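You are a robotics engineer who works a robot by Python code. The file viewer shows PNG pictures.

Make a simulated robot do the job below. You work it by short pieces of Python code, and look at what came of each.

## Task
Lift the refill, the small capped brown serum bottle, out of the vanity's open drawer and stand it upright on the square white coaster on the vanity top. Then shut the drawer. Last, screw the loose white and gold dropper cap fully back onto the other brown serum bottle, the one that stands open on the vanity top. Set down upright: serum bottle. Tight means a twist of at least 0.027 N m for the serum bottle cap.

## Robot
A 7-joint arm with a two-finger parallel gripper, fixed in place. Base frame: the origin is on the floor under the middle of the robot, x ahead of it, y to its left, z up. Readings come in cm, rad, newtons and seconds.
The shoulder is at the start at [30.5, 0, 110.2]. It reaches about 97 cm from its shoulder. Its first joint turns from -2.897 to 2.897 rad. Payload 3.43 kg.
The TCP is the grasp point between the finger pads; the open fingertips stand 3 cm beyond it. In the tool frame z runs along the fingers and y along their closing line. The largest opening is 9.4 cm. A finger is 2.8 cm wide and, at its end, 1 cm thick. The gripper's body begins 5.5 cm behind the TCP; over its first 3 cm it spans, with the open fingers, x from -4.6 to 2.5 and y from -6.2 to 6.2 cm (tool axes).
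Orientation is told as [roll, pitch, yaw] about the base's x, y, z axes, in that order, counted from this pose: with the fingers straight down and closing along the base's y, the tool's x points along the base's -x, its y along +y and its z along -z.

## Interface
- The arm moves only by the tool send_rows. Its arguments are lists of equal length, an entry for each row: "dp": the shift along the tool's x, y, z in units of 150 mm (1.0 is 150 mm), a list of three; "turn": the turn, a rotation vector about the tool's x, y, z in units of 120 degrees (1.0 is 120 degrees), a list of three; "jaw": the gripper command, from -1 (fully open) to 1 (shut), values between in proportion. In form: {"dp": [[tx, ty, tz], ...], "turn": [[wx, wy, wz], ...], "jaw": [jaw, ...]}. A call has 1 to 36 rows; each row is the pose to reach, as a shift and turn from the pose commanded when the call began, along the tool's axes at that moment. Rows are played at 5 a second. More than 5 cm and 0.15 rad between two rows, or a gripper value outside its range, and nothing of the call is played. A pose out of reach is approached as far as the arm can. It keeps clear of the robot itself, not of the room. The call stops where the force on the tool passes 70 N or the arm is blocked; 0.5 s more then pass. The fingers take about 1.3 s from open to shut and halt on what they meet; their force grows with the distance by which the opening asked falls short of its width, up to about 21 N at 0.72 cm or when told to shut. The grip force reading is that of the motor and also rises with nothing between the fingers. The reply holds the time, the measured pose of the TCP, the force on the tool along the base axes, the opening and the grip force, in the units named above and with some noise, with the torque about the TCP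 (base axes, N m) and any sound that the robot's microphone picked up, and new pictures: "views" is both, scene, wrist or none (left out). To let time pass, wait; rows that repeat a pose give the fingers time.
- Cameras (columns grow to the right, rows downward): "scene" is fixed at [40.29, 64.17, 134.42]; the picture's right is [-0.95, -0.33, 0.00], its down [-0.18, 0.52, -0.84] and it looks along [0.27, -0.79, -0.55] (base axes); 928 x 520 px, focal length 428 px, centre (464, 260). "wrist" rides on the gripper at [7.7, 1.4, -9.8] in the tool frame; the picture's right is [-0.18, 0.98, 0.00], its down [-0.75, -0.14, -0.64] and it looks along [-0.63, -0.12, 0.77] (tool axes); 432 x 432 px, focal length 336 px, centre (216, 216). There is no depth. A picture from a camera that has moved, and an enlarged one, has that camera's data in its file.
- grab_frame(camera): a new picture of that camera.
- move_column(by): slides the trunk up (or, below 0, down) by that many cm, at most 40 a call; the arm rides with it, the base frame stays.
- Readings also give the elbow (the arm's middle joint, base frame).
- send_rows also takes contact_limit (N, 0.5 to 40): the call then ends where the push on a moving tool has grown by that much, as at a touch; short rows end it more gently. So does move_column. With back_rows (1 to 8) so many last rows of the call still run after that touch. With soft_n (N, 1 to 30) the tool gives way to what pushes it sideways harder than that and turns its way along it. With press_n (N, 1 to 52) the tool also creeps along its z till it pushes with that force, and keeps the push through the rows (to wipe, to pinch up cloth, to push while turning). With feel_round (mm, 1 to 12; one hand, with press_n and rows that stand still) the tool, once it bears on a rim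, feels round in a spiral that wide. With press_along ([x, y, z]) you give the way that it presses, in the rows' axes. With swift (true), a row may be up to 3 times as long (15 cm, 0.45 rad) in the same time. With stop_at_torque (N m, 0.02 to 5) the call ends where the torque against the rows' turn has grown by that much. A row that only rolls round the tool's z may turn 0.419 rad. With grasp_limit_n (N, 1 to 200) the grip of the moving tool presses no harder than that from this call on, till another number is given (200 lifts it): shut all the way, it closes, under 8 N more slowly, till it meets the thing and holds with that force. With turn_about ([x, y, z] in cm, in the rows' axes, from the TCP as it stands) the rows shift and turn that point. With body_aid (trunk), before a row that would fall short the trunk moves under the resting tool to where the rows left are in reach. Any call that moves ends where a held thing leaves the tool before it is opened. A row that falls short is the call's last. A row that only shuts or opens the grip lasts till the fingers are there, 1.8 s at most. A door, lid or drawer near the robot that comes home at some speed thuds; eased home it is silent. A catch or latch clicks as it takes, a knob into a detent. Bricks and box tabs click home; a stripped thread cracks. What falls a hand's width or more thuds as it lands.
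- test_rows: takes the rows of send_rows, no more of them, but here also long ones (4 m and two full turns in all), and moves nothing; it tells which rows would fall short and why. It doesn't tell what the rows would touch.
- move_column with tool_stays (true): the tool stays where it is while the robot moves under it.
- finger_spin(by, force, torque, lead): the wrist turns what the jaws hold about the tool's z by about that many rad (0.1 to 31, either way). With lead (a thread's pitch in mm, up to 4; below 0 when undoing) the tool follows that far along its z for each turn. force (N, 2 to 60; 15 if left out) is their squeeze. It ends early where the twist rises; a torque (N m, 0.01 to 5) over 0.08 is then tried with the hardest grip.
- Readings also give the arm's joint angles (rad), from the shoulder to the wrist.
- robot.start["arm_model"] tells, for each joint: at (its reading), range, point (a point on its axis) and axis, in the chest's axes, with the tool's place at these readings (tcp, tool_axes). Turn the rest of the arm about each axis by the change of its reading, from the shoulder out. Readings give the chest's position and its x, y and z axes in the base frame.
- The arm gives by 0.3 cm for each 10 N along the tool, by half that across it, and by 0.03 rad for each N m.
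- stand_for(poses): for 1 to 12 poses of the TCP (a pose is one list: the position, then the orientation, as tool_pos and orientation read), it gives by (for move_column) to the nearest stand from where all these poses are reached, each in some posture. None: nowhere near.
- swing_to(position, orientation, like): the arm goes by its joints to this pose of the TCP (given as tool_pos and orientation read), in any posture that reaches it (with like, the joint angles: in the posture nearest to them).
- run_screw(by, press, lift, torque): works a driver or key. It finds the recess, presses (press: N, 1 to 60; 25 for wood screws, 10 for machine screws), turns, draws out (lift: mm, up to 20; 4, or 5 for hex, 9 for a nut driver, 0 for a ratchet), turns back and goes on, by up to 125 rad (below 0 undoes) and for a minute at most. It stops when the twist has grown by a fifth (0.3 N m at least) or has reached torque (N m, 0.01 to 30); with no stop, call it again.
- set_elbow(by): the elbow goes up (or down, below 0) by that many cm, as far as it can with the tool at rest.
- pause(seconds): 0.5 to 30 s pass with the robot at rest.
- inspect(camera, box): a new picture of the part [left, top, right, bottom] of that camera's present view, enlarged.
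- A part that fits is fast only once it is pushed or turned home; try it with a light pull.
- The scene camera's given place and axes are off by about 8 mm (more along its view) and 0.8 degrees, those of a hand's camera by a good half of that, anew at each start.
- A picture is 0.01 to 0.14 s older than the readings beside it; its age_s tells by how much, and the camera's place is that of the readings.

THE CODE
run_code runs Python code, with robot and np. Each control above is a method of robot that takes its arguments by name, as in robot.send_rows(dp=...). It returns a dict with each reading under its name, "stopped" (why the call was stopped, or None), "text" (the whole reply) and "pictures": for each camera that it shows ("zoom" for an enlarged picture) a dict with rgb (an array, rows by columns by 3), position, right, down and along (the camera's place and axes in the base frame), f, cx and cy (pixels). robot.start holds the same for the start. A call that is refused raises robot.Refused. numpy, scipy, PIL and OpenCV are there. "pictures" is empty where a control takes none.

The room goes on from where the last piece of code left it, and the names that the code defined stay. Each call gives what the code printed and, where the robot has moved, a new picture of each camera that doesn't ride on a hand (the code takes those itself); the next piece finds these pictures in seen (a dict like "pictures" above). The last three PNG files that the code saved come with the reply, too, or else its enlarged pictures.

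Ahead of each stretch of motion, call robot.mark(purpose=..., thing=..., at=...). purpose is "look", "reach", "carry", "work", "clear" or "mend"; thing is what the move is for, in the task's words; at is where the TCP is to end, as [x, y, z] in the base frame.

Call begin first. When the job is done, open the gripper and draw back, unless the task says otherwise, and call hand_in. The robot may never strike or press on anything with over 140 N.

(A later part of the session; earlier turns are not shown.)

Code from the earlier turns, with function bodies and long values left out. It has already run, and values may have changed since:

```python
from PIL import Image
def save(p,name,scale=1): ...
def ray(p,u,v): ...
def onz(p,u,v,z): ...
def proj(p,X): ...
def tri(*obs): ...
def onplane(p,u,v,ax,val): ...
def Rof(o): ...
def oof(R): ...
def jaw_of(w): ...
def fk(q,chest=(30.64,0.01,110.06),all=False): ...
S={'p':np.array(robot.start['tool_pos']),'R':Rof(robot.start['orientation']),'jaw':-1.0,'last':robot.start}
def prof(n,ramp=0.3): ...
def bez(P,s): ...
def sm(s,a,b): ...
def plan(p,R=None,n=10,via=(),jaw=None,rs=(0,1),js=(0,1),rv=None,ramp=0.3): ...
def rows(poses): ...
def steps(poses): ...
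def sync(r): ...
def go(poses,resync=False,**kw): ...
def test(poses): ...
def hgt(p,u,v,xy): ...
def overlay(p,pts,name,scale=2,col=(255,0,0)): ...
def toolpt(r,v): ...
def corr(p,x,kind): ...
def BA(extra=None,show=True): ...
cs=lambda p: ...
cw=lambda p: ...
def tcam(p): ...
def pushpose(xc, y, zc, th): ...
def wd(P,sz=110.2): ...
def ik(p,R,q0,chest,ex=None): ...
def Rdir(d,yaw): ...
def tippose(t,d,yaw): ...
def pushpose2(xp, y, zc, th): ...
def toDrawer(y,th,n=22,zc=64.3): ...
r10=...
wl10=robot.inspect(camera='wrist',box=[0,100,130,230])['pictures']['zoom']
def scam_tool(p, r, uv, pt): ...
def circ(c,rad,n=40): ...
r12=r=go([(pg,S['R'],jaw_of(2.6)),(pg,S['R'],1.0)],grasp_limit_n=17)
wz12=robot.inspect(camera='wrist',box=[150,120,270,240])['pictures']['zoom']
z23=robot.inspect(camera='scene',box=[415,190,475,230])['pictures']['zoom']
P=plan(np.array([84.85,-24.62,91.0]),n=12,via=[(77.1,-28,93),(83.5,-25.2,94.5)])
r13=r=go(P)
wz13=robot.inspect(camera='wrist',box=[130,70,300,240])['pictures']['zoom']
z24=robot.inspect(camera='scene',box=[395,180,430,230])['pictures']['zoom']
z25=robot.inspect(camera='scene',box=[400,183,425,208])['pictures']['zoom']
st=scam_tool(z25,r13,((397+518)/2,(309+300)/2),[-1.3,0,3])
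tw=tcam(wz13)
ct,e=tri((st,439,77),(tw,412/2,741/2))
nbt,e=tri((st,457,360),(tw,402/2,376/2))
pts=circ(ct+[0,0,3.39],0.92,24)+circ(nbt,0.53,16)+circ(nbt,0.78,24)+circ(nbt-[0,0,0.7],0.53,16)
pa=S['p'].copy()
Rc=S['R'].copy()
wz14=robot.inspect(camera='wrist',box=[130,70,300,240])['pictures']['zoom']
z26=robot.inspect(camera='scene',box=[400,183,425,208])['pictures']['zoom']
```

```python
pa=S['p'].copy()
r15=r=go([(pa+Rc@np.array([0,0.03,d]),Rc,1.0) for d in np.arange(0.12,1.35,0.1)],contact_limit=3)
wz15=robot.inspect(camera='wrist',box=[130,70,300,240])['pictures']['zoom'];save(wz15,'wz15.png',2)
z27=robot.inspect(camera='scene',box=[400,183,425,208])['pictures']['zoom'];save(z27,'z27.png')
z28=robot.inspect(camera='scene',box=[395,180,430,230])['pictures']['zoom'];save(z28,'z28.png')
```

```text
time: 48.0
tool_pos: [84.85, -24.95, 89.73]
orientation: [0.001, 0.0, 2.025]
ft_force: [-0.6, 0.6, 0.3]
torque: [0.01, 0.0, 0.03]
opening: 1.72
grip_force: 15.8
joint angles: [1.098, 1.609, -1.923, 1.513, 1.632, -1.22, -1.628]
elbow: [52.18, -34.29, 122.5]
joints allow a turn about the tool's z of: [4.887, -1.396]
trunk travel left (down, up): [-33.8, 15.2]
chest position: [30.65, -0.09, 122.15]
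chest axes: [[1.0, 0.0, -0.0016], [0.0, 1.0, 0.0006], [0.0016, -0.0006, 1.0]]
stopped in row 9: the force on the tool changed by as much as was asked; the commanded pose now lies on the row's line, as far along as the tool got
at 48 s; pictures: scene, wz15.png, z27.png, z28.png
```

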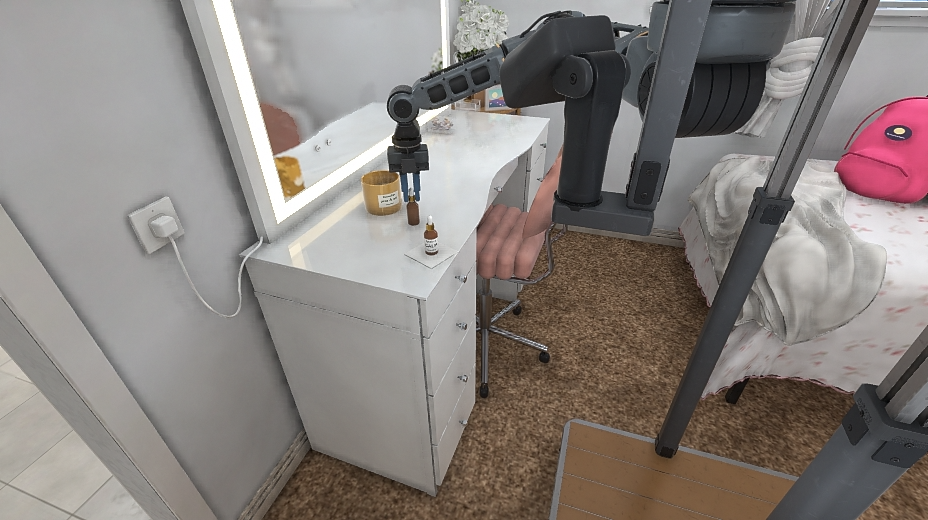

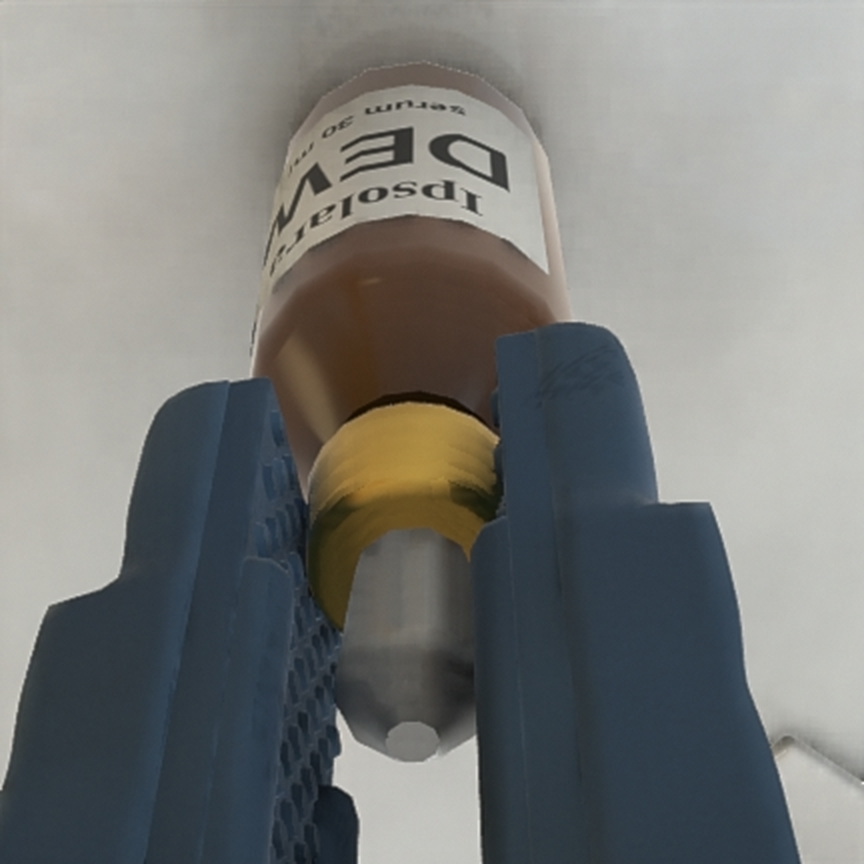

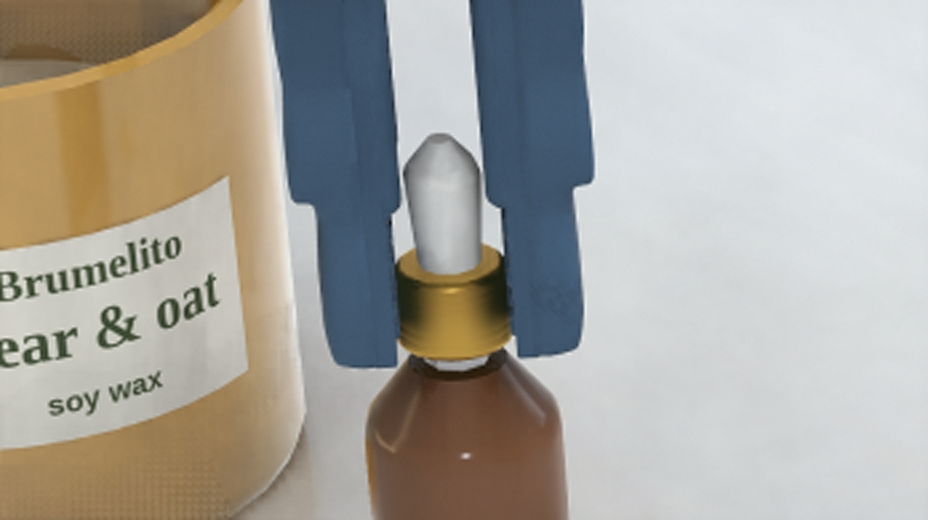

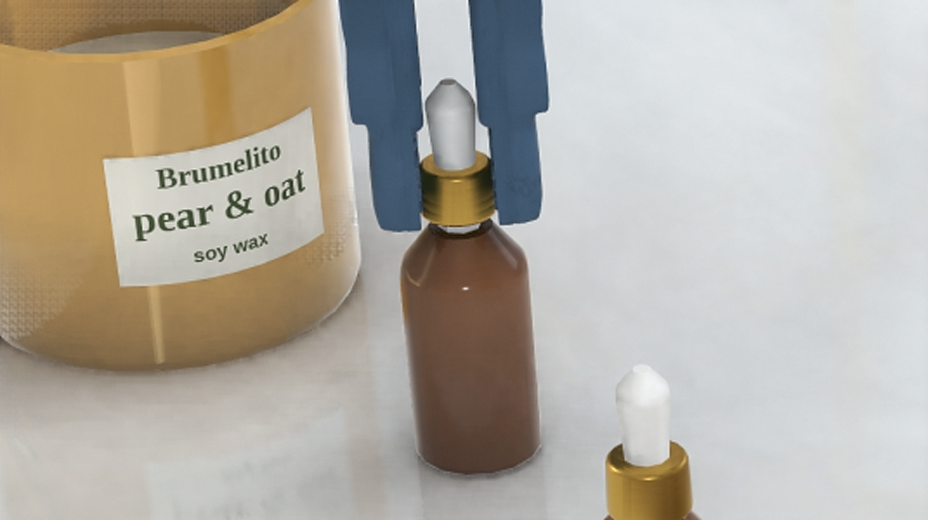

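```python
robot.mark(purpose='work',thing='dropper cap',at=[84.8,-24.85,89.35])
def spin(angs,jaw=1.0,**kw):
    jw=jaw if hasattr(jaw,'__len__') else [jaw]*len(angs)
    r=robot.send_rows(dp=[[0,0,0]]*len(angs),turn=[[0,0,float(a/np.radians(120))] for a in angs],jaw=[float(j) for j in jw],**kw)
    sync(r);S['jaw']=jw[-1];print(r['text']);return r
def look(tag):
    a=robot.inspect(camera='wrist',box=[130,70,300,240])['pictures']['zoom'];save(a,'wz%s.png'%tag,2)
    b=robot.inspect(camera='scene',box=[400,183,425,208])['pictures']['zoom'];save(b,'za%s.png'%tag)
    c=robot.inspect(camera='scene',box=[395,180,430,230])['pictures']['zoom'];save(c,'zb%s.png'%tag)
    return a,b,c
angs=np.cumsum([0.02,0.06,0.12,0.2]+[0.28]*9+[0.15,0.07]);print(angs[-1])
r16=r=spin(angs,press_n=6,stop_at_torque=0.07)
L16=look('16')
```

```text
3.1400000000000006
time: 51.4
tool_pos: [84.88, -24.71, 89.52]
orientation: [0.0, -0.002, -1.115]
ft_force: [-1.7, 2.2, 3.8]
torque: [0.07, 0.05, -0.02]
opening: 1.72
grip_force: 15.3
joint angles: [1.124, 1.508, -1.805, 1.511, 1.517, -1.333, 1.517]
elbow: [51.3, -34.59, 119.02]
joints allow a turn about the tool's z of: [1.396, -4.363]
trunk travel left (down, up): [-33.8, 15.2]
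chest position: [30.63, -0.07, 122.16]
chest axes: [[1.0, 0.0, -0.0014], [0.0, 1.0, 0.0005], [0.0014, -0.0005, 1.0]]
at 51 s; pictures: scene, wz16.png, za16.png, zb16.png
```

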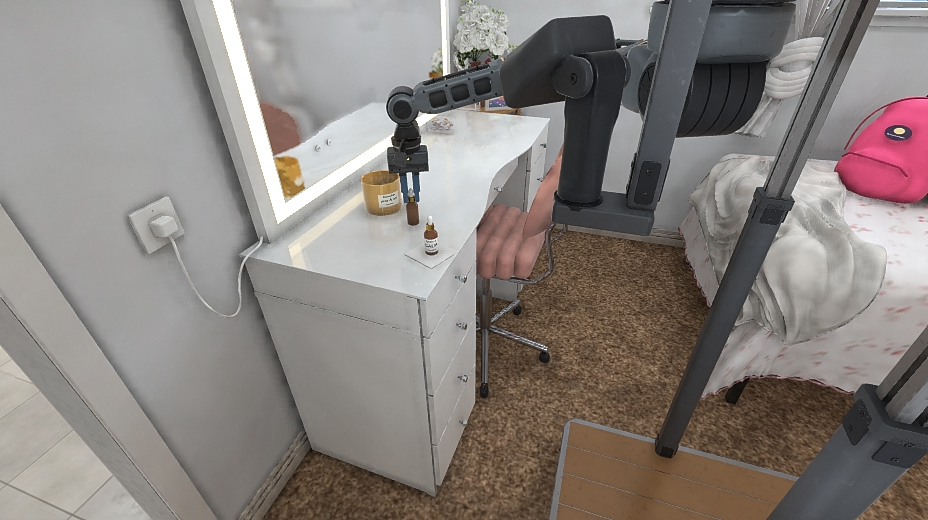

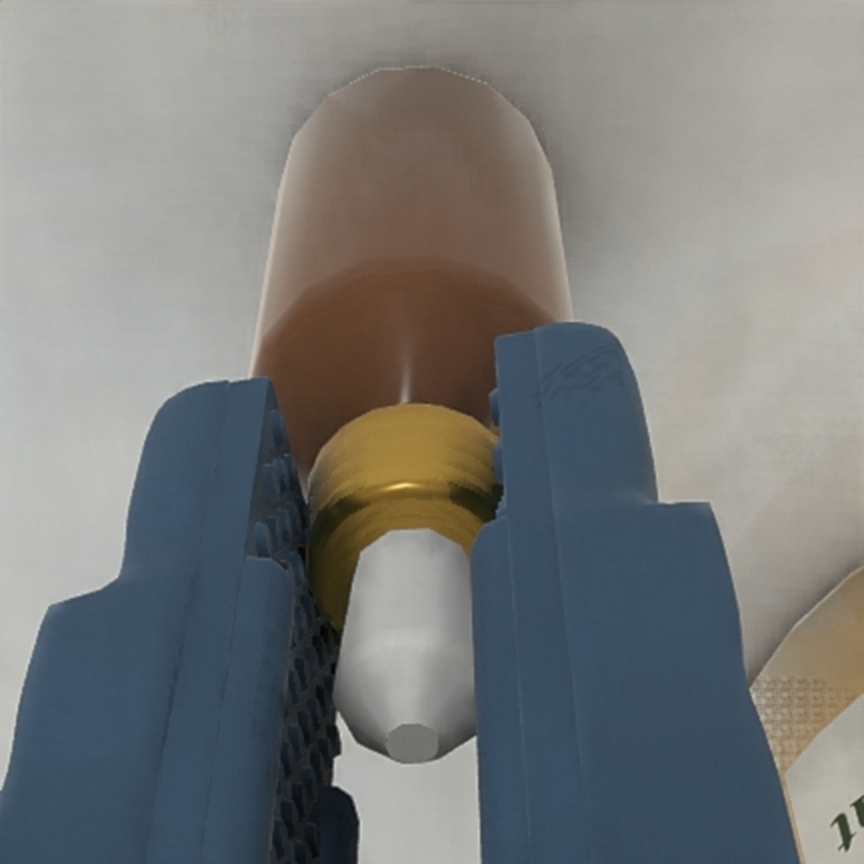

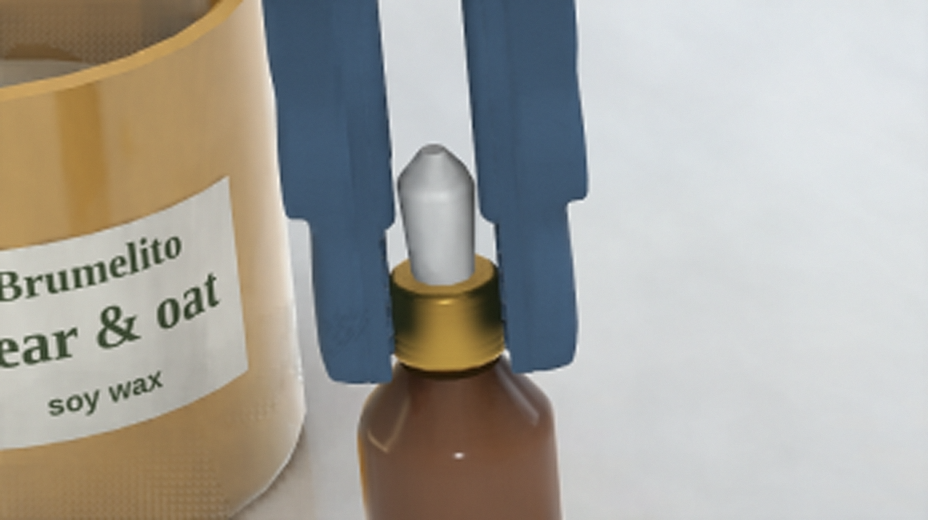

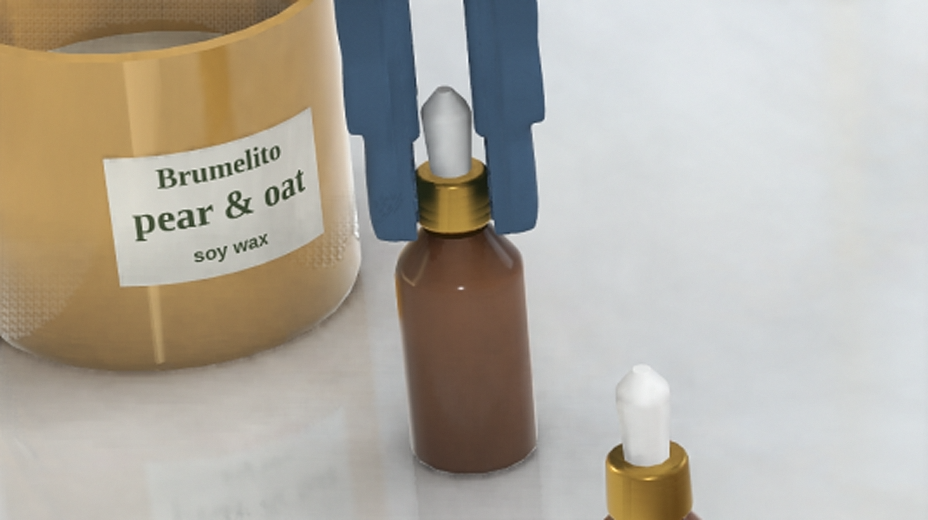

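```python
angs=np.cumsum([0.08,0.17,0.22,0.22,0.22,0.22,0.16,0.08]);print(angs[-1])
r17=r=spin(angs,press_n=7,stop_at_torque=0.07)
L17=look('17')
```

```text
1.3699999999999999
time: 53.4
tool_pos: [84.95, -24.8, 89.45]
orientation: [-0.004, 0.003, -2.485]
ft_force: [1.4, 1.0, 7.3]
torque: [0.05, -0.03, 0.02]
opening: 1.72
grip_force: 15.5
joint angles: [1.138, 1.428, -1.71, 1.503, 1.438, -1.421, 2.869]
elbow: [50.45, -34.6, 115.95]
joints allow a turn about the tool's z of: [0.175, -5.76]
trunk travel left (down, up): [-33.8, 15.2]
chest position: [30.64, -0.07, 122.16]
chest axes: [[1.0, 0.0, -0.0014], [0.0, 1.0, 0.0005], [0.0014, -0.0005, 1.0]]
at 53 s; pictures: scene, wz17.png, za17.png, zb17.png
```

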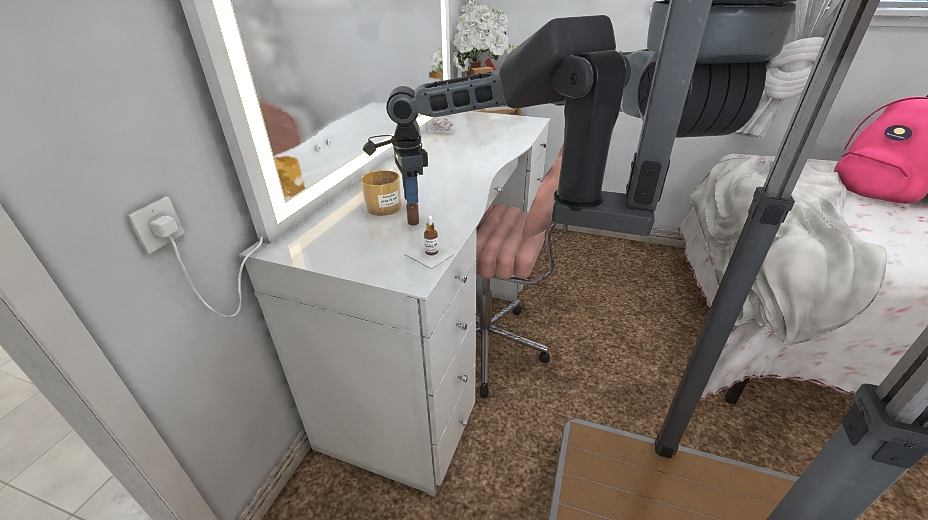

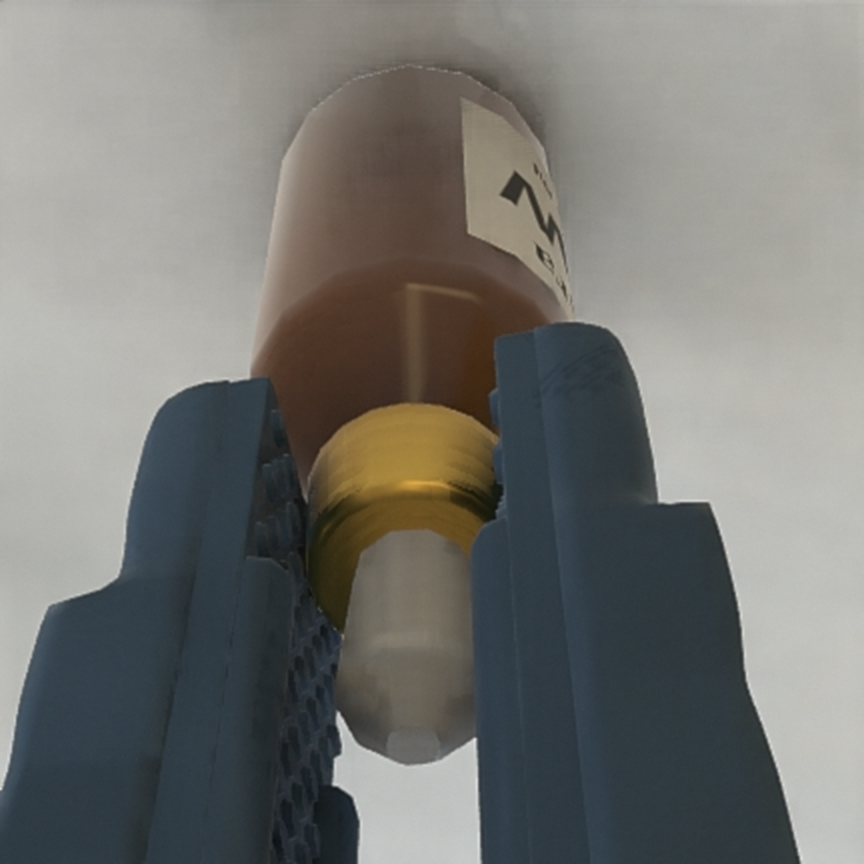

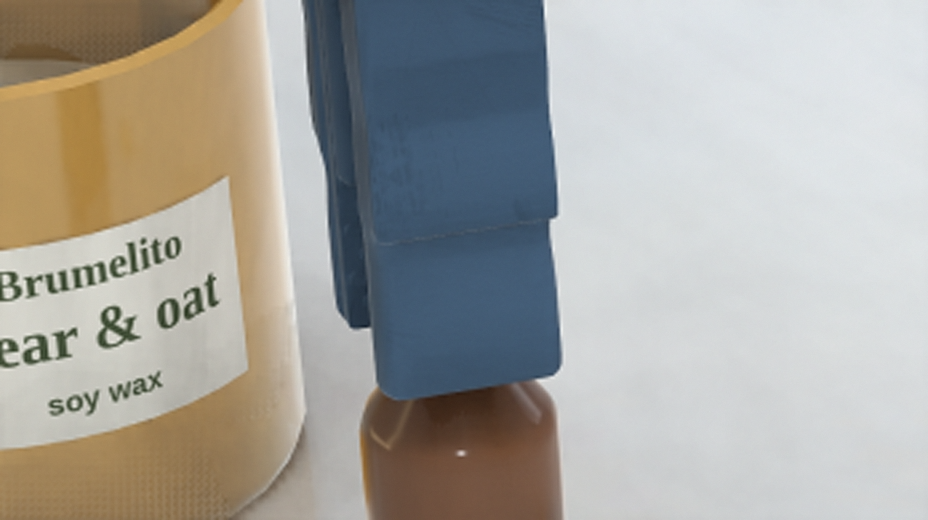

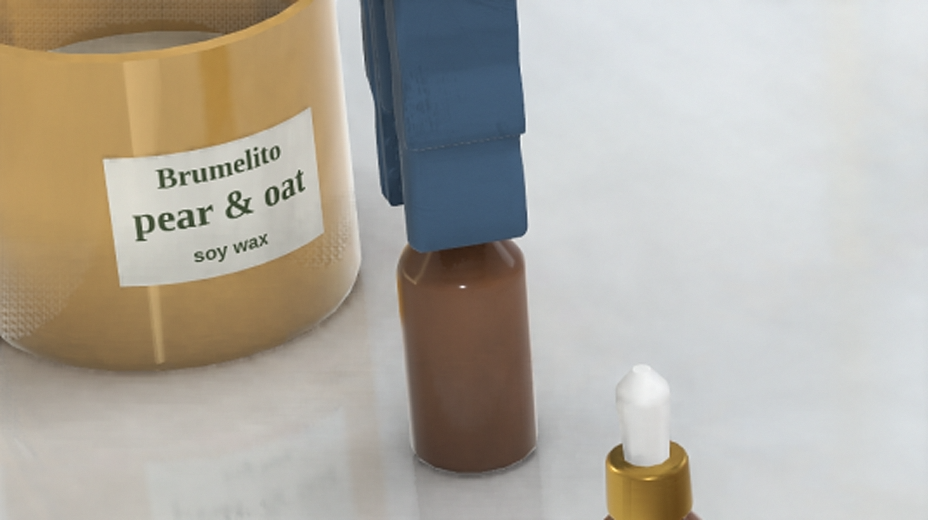

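```python
angs=np.r_[0,0,0,-np.cumsum([0.1,0.25]+[0.39]*6+[0.22,0.09])]
dz=[-0.18]+[-0.2]*(len(angs)-1)
jw=[1.0]+[jaw_of(3.0)]*(len(angs)-1);dz[1]=-0.18
r18=r=robot.send_rows(dp=[[0,0,d/15] for d in dz],turn=[[0,0,float(a/np.radians(120))] for a in angs],jaw=jw);print(r['text']);sync(r);S['jaw']=jw[-1]
L18=look('18')
overlay(tcam(L18[0]),[[0,0,-0.26]]+circ([0,0,3.13],0.9,24),'wz18.png',2)
```

```text
time: 56.7
tool_pos: [84.85, -24.88, 89.25]
orientation: [0.001, -0.001, 0.521]
ft_force: [-0.2, -0.1, 0.8]
torque: [0.02, 0.0, 0.01]
opening: 3.04
grip_force: 0.1
joint angles: [1.131, 1.482, -1.787, 1.506, 1.492, -1.349, -0.126]
elbow: [51.0, -34.38, 118.54]
joints allow a turn about the tool's z of: [3.142, -2.793]
trunk travel left (down, up): [-33.8, 15.2]
chest position: [30.8, -0.11, 122.58]
chest axes: [[1.0, 0.0, -0.0015], [0.0, 1.0, 0.0006], [0.0015, -0.0006, 1.0]]
at 57 s; pictures: scene, za18.png, zb18.png, wz18.png
```

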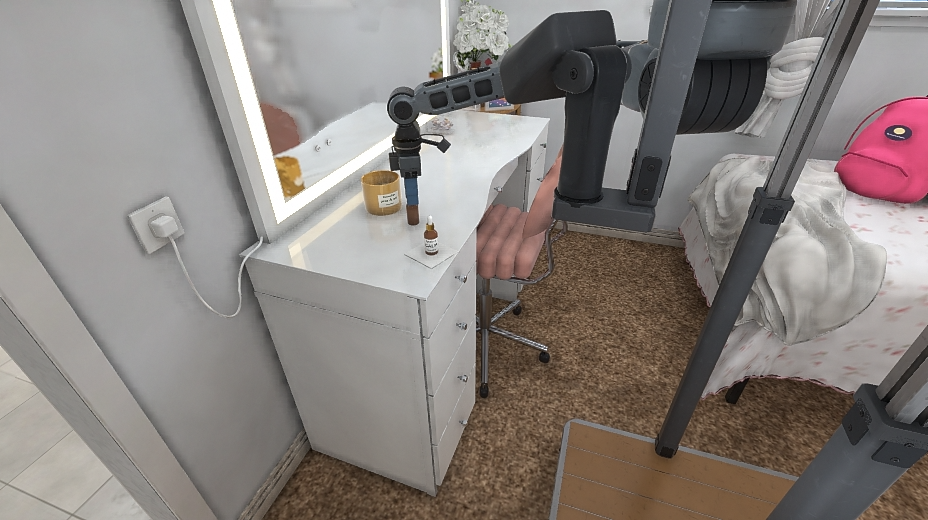

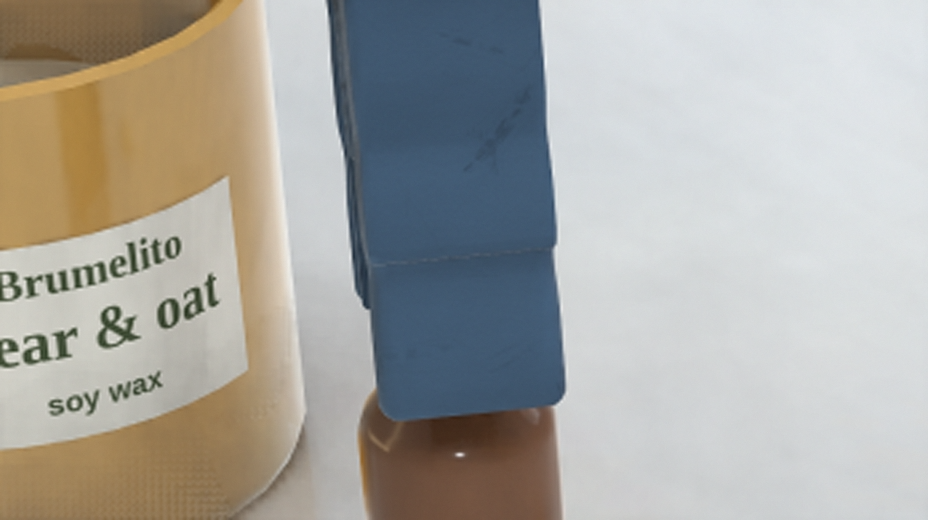

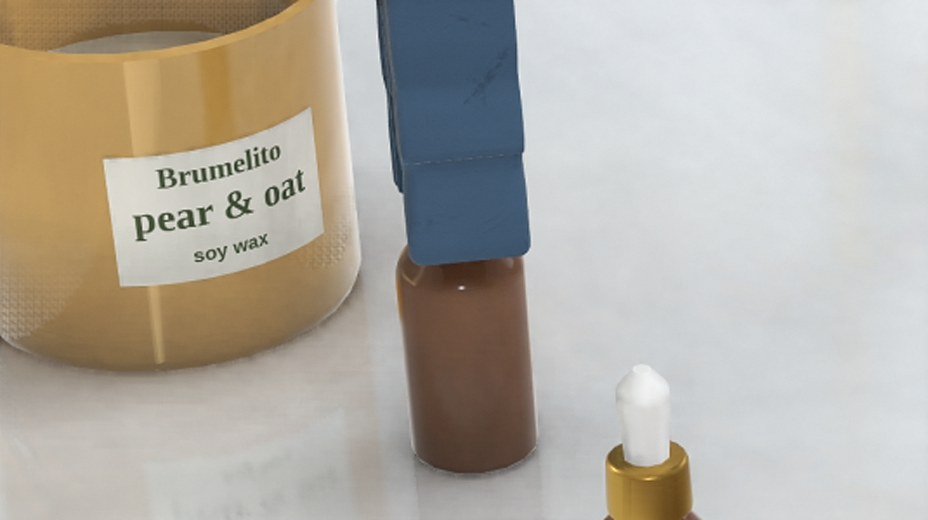

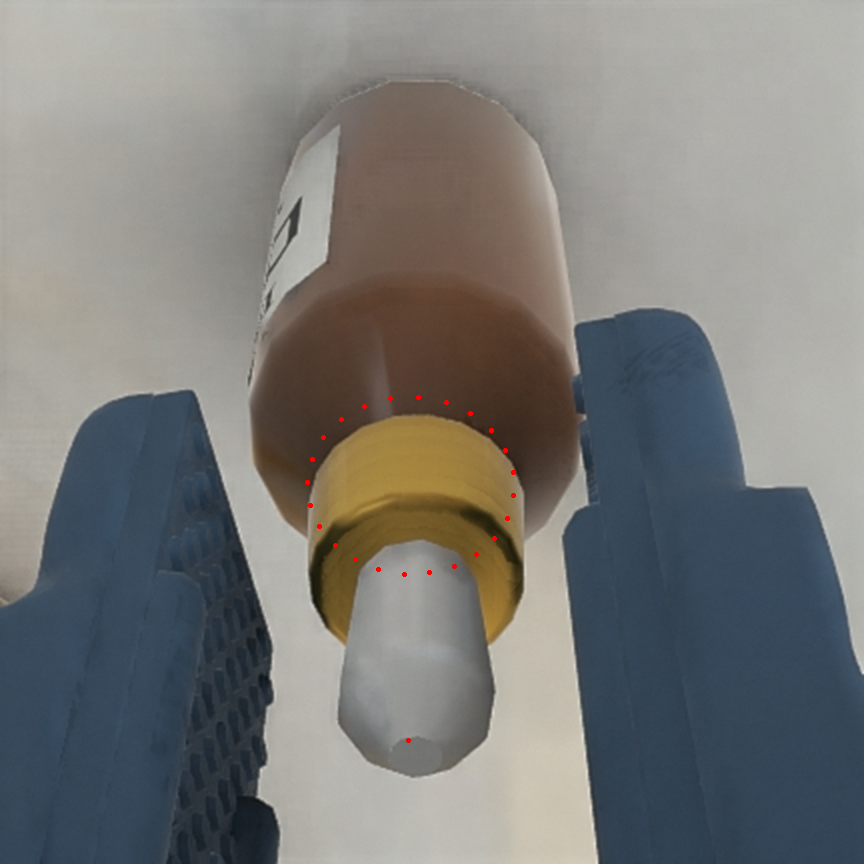

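```python
r=robot.send_rows(dp=[[0,0.02/15,-0.22/15]]*2,turn=[[0,0,0]]*2,jaw=[jaw_of(2.6),1.0]);print(r['text']);sync(r);S['jaw']=1.0
a19=robot.inspect(camera='wrist',box=[130,70,300,240])['pictures']['zoom'];r19=r
if 1.6<r['opening']<1.9:
    angs=np.cumsum([0.01,0.03,0.08,0.12]+[0.15]*17+[0.1,0.05]);print(angs[-1])
    r20=r=spin(angs,press_n=10,stop_at_torque=0.06)
L20=look('20');save(a19,'a19.png',2);save(L20[0],'wz20.png',2)
```

```text
time: 57.8
tool_pos: [84.71, -24.97, 89.68]
orientation: [0.002, -0.002, 0.514]
ft_force: [-0.3, -0.1, 0.1]
torque: [-0.05, 0.01, 0.01]
opening: 1.75
grip_force: 17.4
joint angles: [1.134, 1.484, -1.782, 1.51, 1.494, -1.353, -0.122]
elbow: [50.56, -34.7, 118.09]
joints allow a turn about the tool's z of: [3.142, -2.793]
trunk travel left (down, up): [-34.2, 14.8]
chest position: [30.8, -0.1, 122.58]
chest axes: [[1.0, 0.0, -0.0016], [0.0, 1.0, 0.0006], [0.0016, -0.0006, 1.0]]
2.939999999999999
time: 60.8
tool_pos: [84.87, -24.76, 89.61]
orientation: [-0.003, -0.008, 0.02]
ft_force: [-0.2, 0.5, 0.8]
torque: [0.0, 0.0, 0.0]
opening: 1.75
grip_force: 17.5
joint angles: [1.14, 1.45, -1.745, 1.517, 1.45, -1.382, 0.377]
elbow: [50.39, -34.74, 117.17]
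joints allow a turn about the tool's z of: [2.618, -3.316]
trunk travel left (down, up): [-34.2, 14.8]
chest position: [30.8, -0.11, 122.56]
chest axes: [[1.0, 0.0, -0.0016], [0.0, 1.0, 0.0006], [0.0016, -0.0006, 1.0]]
stopped in row 7: the torque grew by the amount asked; the commanded pose is now the measured one
at 61 s; pictures: scene, zb20.png, a19.png, wz20.png
```

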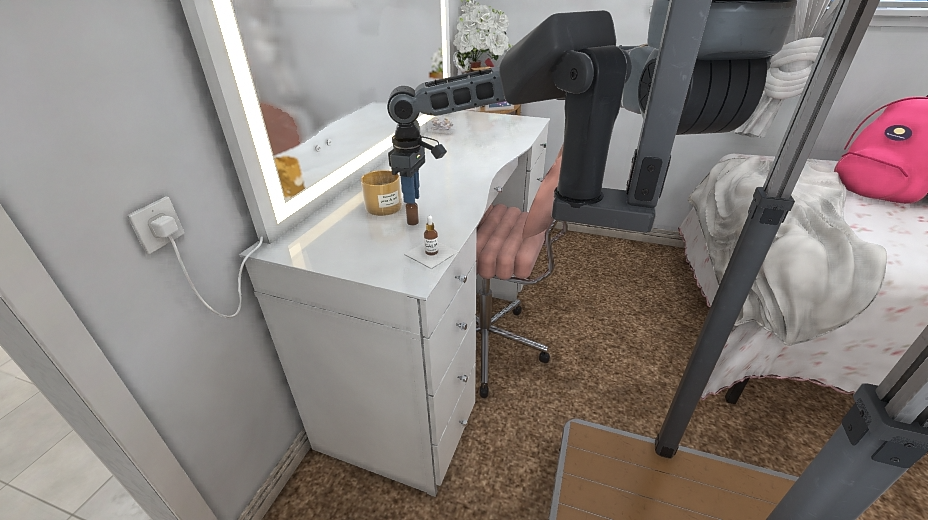

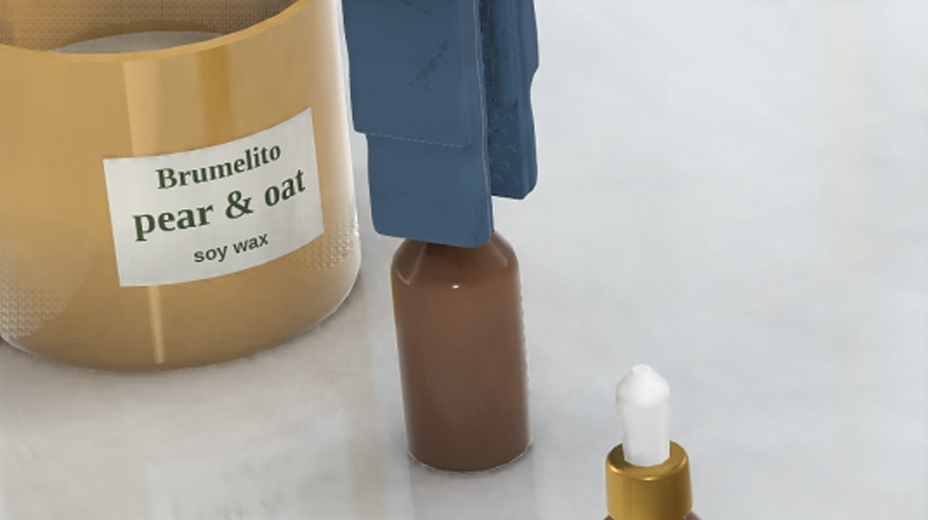

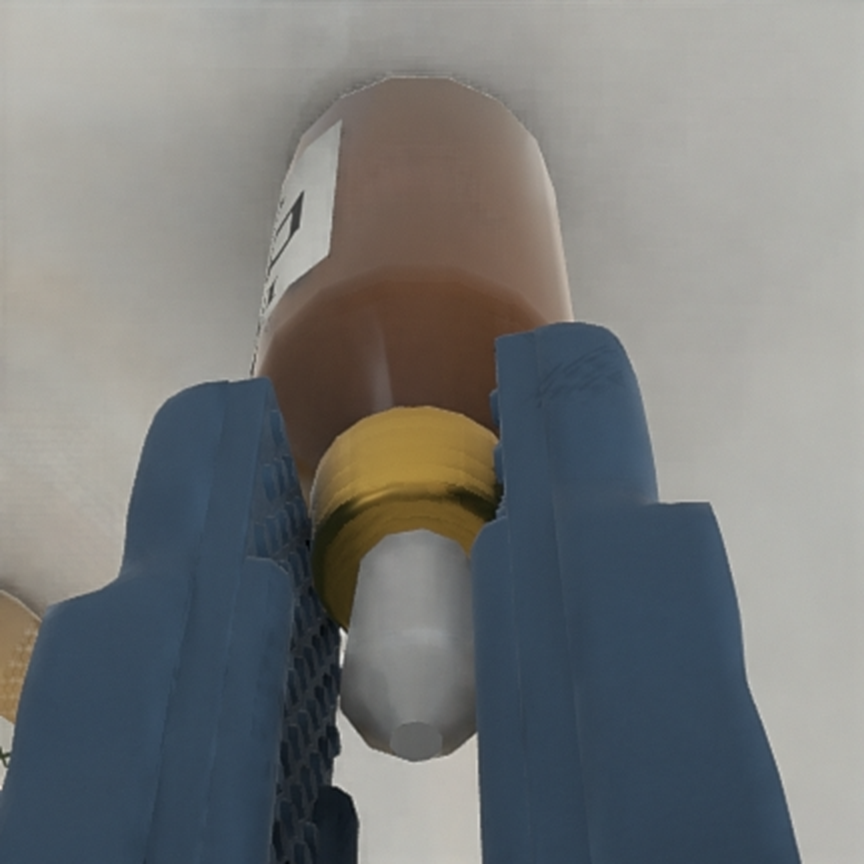

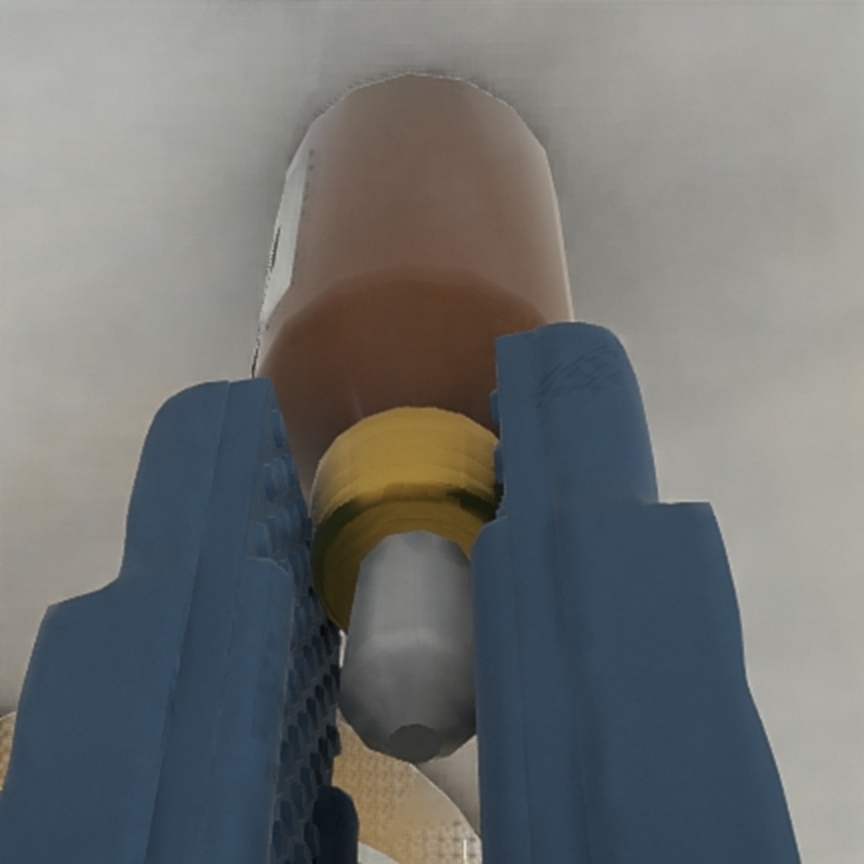

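```python
def edge_ang(p,u,v,c=(0,0.02),rad=1.62):
    o,d=ray(tcam(p),u/2,v/2);o2=o[:2]-np.array(c);a=d[:2]@d[:2];b=2*o2@d[:2];cc_=o2@o2-rad**2
    t=(-b-np.sqrt(max(0,b*b-4*a*cc_)))/(2*a);P_=o+t*d
    return np.degrees(np.arctan2(P_[1]-c[1],P_[0]-c[0])),P_[2]
for nm,p,uv,rr in(('15',wz15,(549,274),r15),('18',L18[0],(327,262),r18),('19',a19,(330,255),r19),('20',L20[0],(292,282),r20)):
    a,z=edge_ang(p,*uv);print(nm,round(a,1),round(z,2),'world cw',round(a-np.degrees(rr['orientation'][2]),1))
wq=robot.inspect(camera='wrist',box=[165,75,255,165])['pictures']['zoom'];save(wq,'wq.png',2)
save(L20[1],'za20.png')
```

```text
15 61.1 5.2 world cw -54.9
18 -17.6 4.58 world cw -47.4
19 -16.7 4.7 world cw -46.1
20 -31.7 4.67 world cw -32.8
at 61 s; pictures: wq.png, za20.png
```

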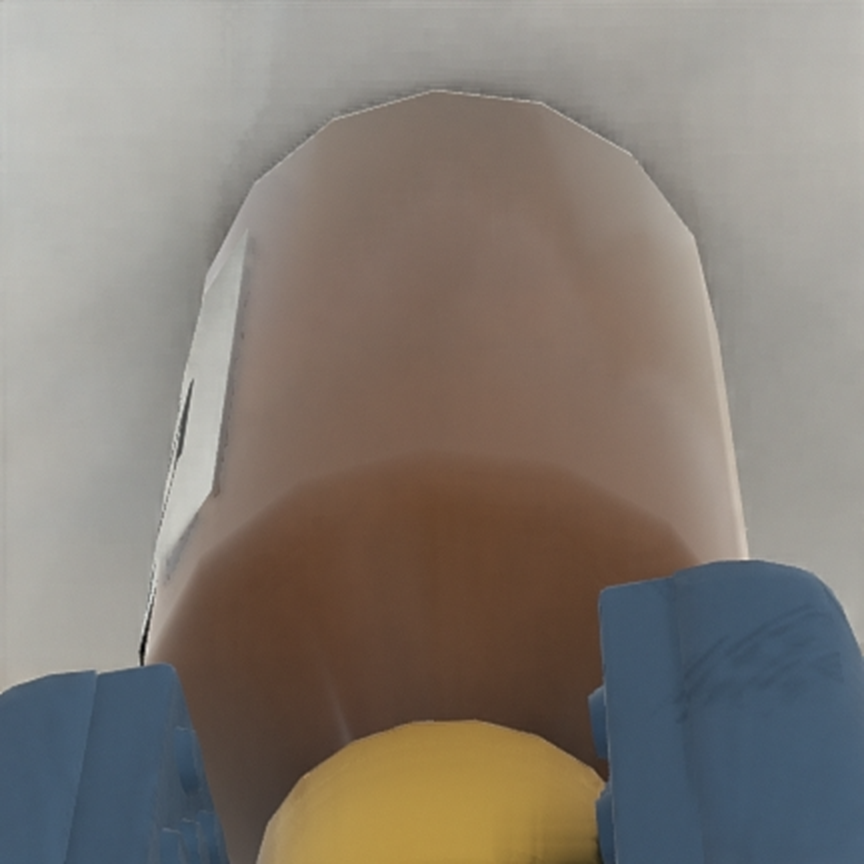

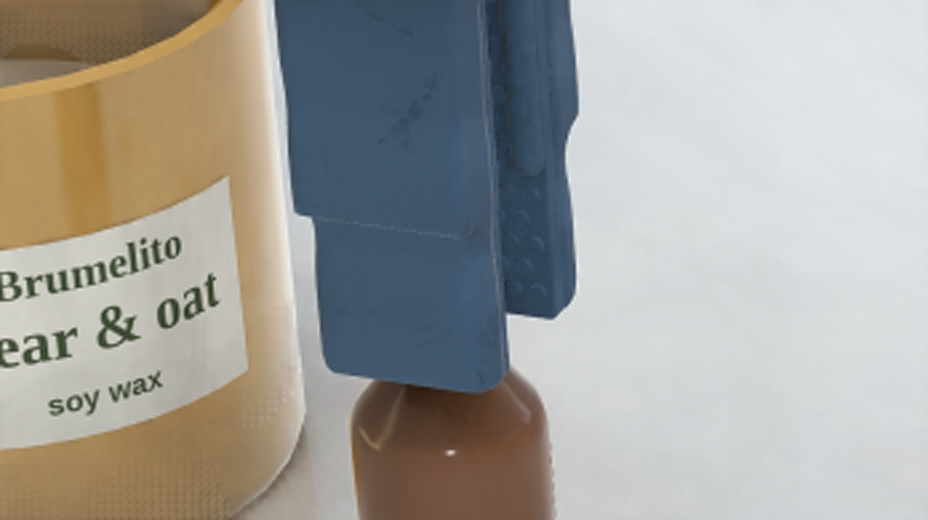

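```python
a,z=edge_ang(wl10,349,428,c=(0.39,-8.63));print('initial world cw',a-np.degrees(r10['orientation'][2]),z)
r21=r=spin([0.0,0.01,0.035,0.06,0.085,0.1,0.1],press_n=13,stop_at_torque=0.12)
wq2=robot.inspect(camera='wrist',box=[165,75,255,165])['pictures']['zoom']
L21=look('21');save(wq2,'wq2.png',2)
```

```text
initial world cw -52.59704500283299 3.6394975612207396
time: 63.2
tool_pos: [84.94, -24.87, 89.43]
orientation: [0.001, -0.014, -0.077]
ft_force: [0.2, 1.4, 13.4]
torque: [0.03, 0.01, 0.02]
opening: 1.75
grip_force: 16.9
joint angles: [1.141, 1.44, -1.735, 1.515, 1.44, -1.386, 0.473]
elbow: [50.6, -34.56, 116.69]
joints allow a turn about the tool's z of: [2.618, -3.491]
trunk travel left (down, up): [-34.2, 14.8]
chest position: [30.76, -0.08, 122.6]
chest axes: [[1.0, 0.0, -0.0012], [0.0, 1.0, 0.0004], [0.0012, -0.0004, 1.0]]
at 63 s; pictures: scene, za21.png, zb21.png, wq2.png
```

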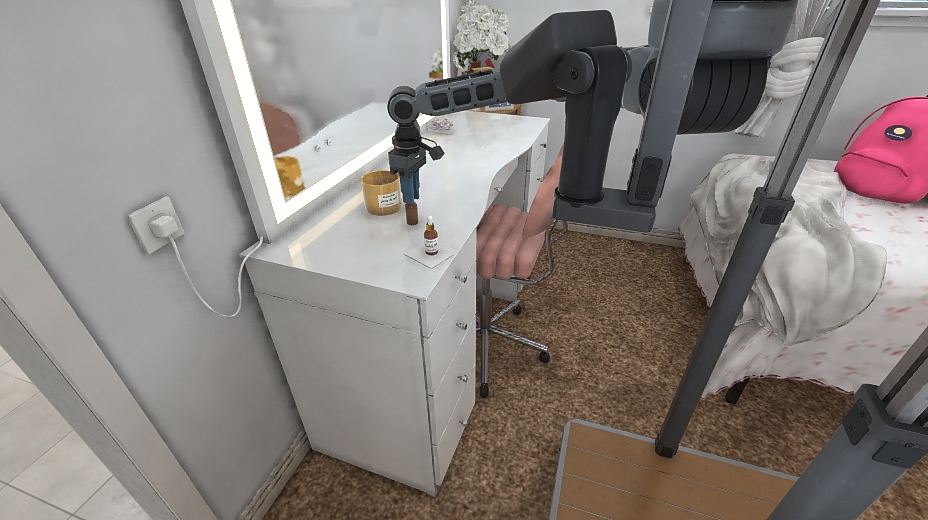

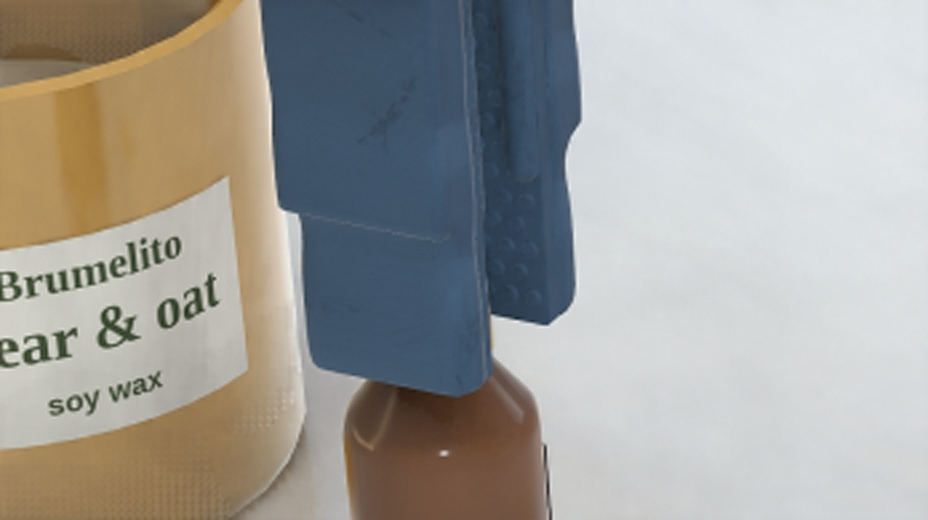

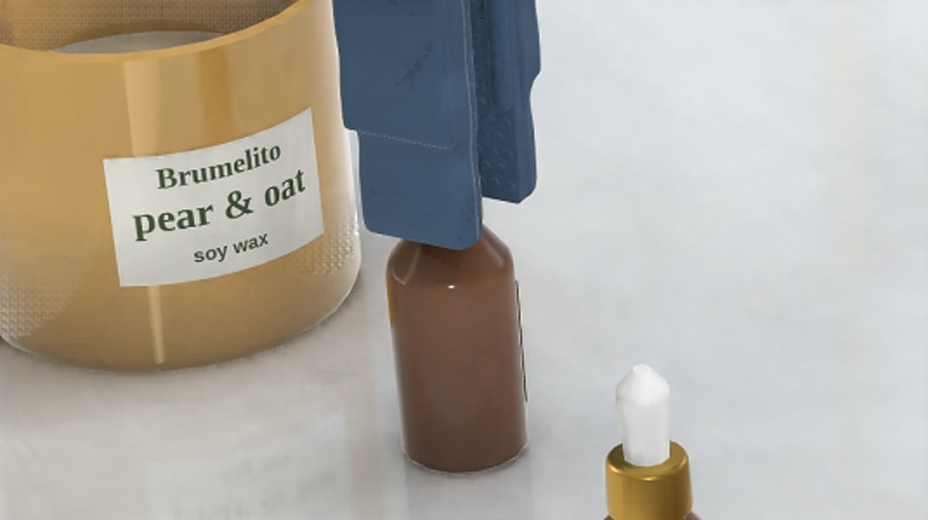

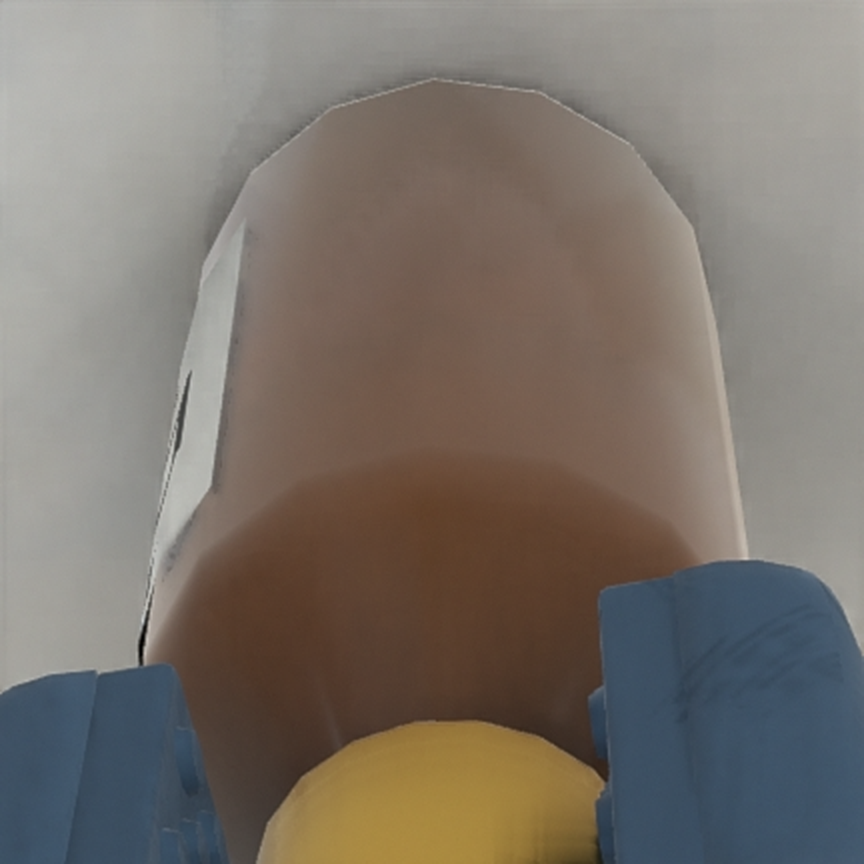

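```python
robot.mark(purpose='clear',thing='dropper cap',at=[83.0,-24.9,103.0])
dz=[-0.15,-0.3,-0.3,-0.6,-1.6,-3.2,-5.4,-7.9,-10.3,-12.2,-13.3,-13.7]
dx=[0,0,0,0,0,0,0.05,0.35,0.85,1.35,1.65,1.75]
jw=[1,1]+[jaw_of(w) for w in(3.6,4.6,5.6,6.6,7.6,8.6,9.4,9.4,9.4,9.4)]
r22=r=robot.send_rows(dp=[[x/15,0,d/15] for x,d in zip(dx,dz)],turn=[[0,0,0]]*len(dz),jaw=jw);print(r['text']);sync(r)
zf=robot.inspect(camera='scene',box=[385,185,475,270])['pictures']['zoom'];save(zf,'zf.png')
zg=robot.inspect(camera='scene',box=[395,185,445,240])['pictures']['zoom'];save(zg,'zg.png',1.5)
wf=robot.grab_frame(camera='wrist')['pictures']['wrist'];save(wf,'wf.png',2)
```

```text
time: 66.7
tool_pos: [83.03, -24.59, 102.7]
orientation: [0.001, -0.006, -0.076]
ft_force: [-0.2, -0.3, -0.3]
torque: [-0.01, -0.01, 0.01]
opening: 9.4
grip_force: 0.0
joint angles: [1.201, 1.611, -1.593, 1.639, 1.606, -1.538, 0.515]
elbow: [48.62, -35.89, 124.52]
joints allow a turn about the tool's z of: [2.443, -3.491]
trunk travel left (down, up): [-34.2, 14.8]
chest position: [30.8, -0.11, 122.54]
chest axes: [[1.0, 0.0, -0.0015], [0.0, 1.0, 0.0006], [0.0015, -0.0006, 1.0]]
at 67 s; pictures: scene, zf.png, zg.png, wf.png
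```

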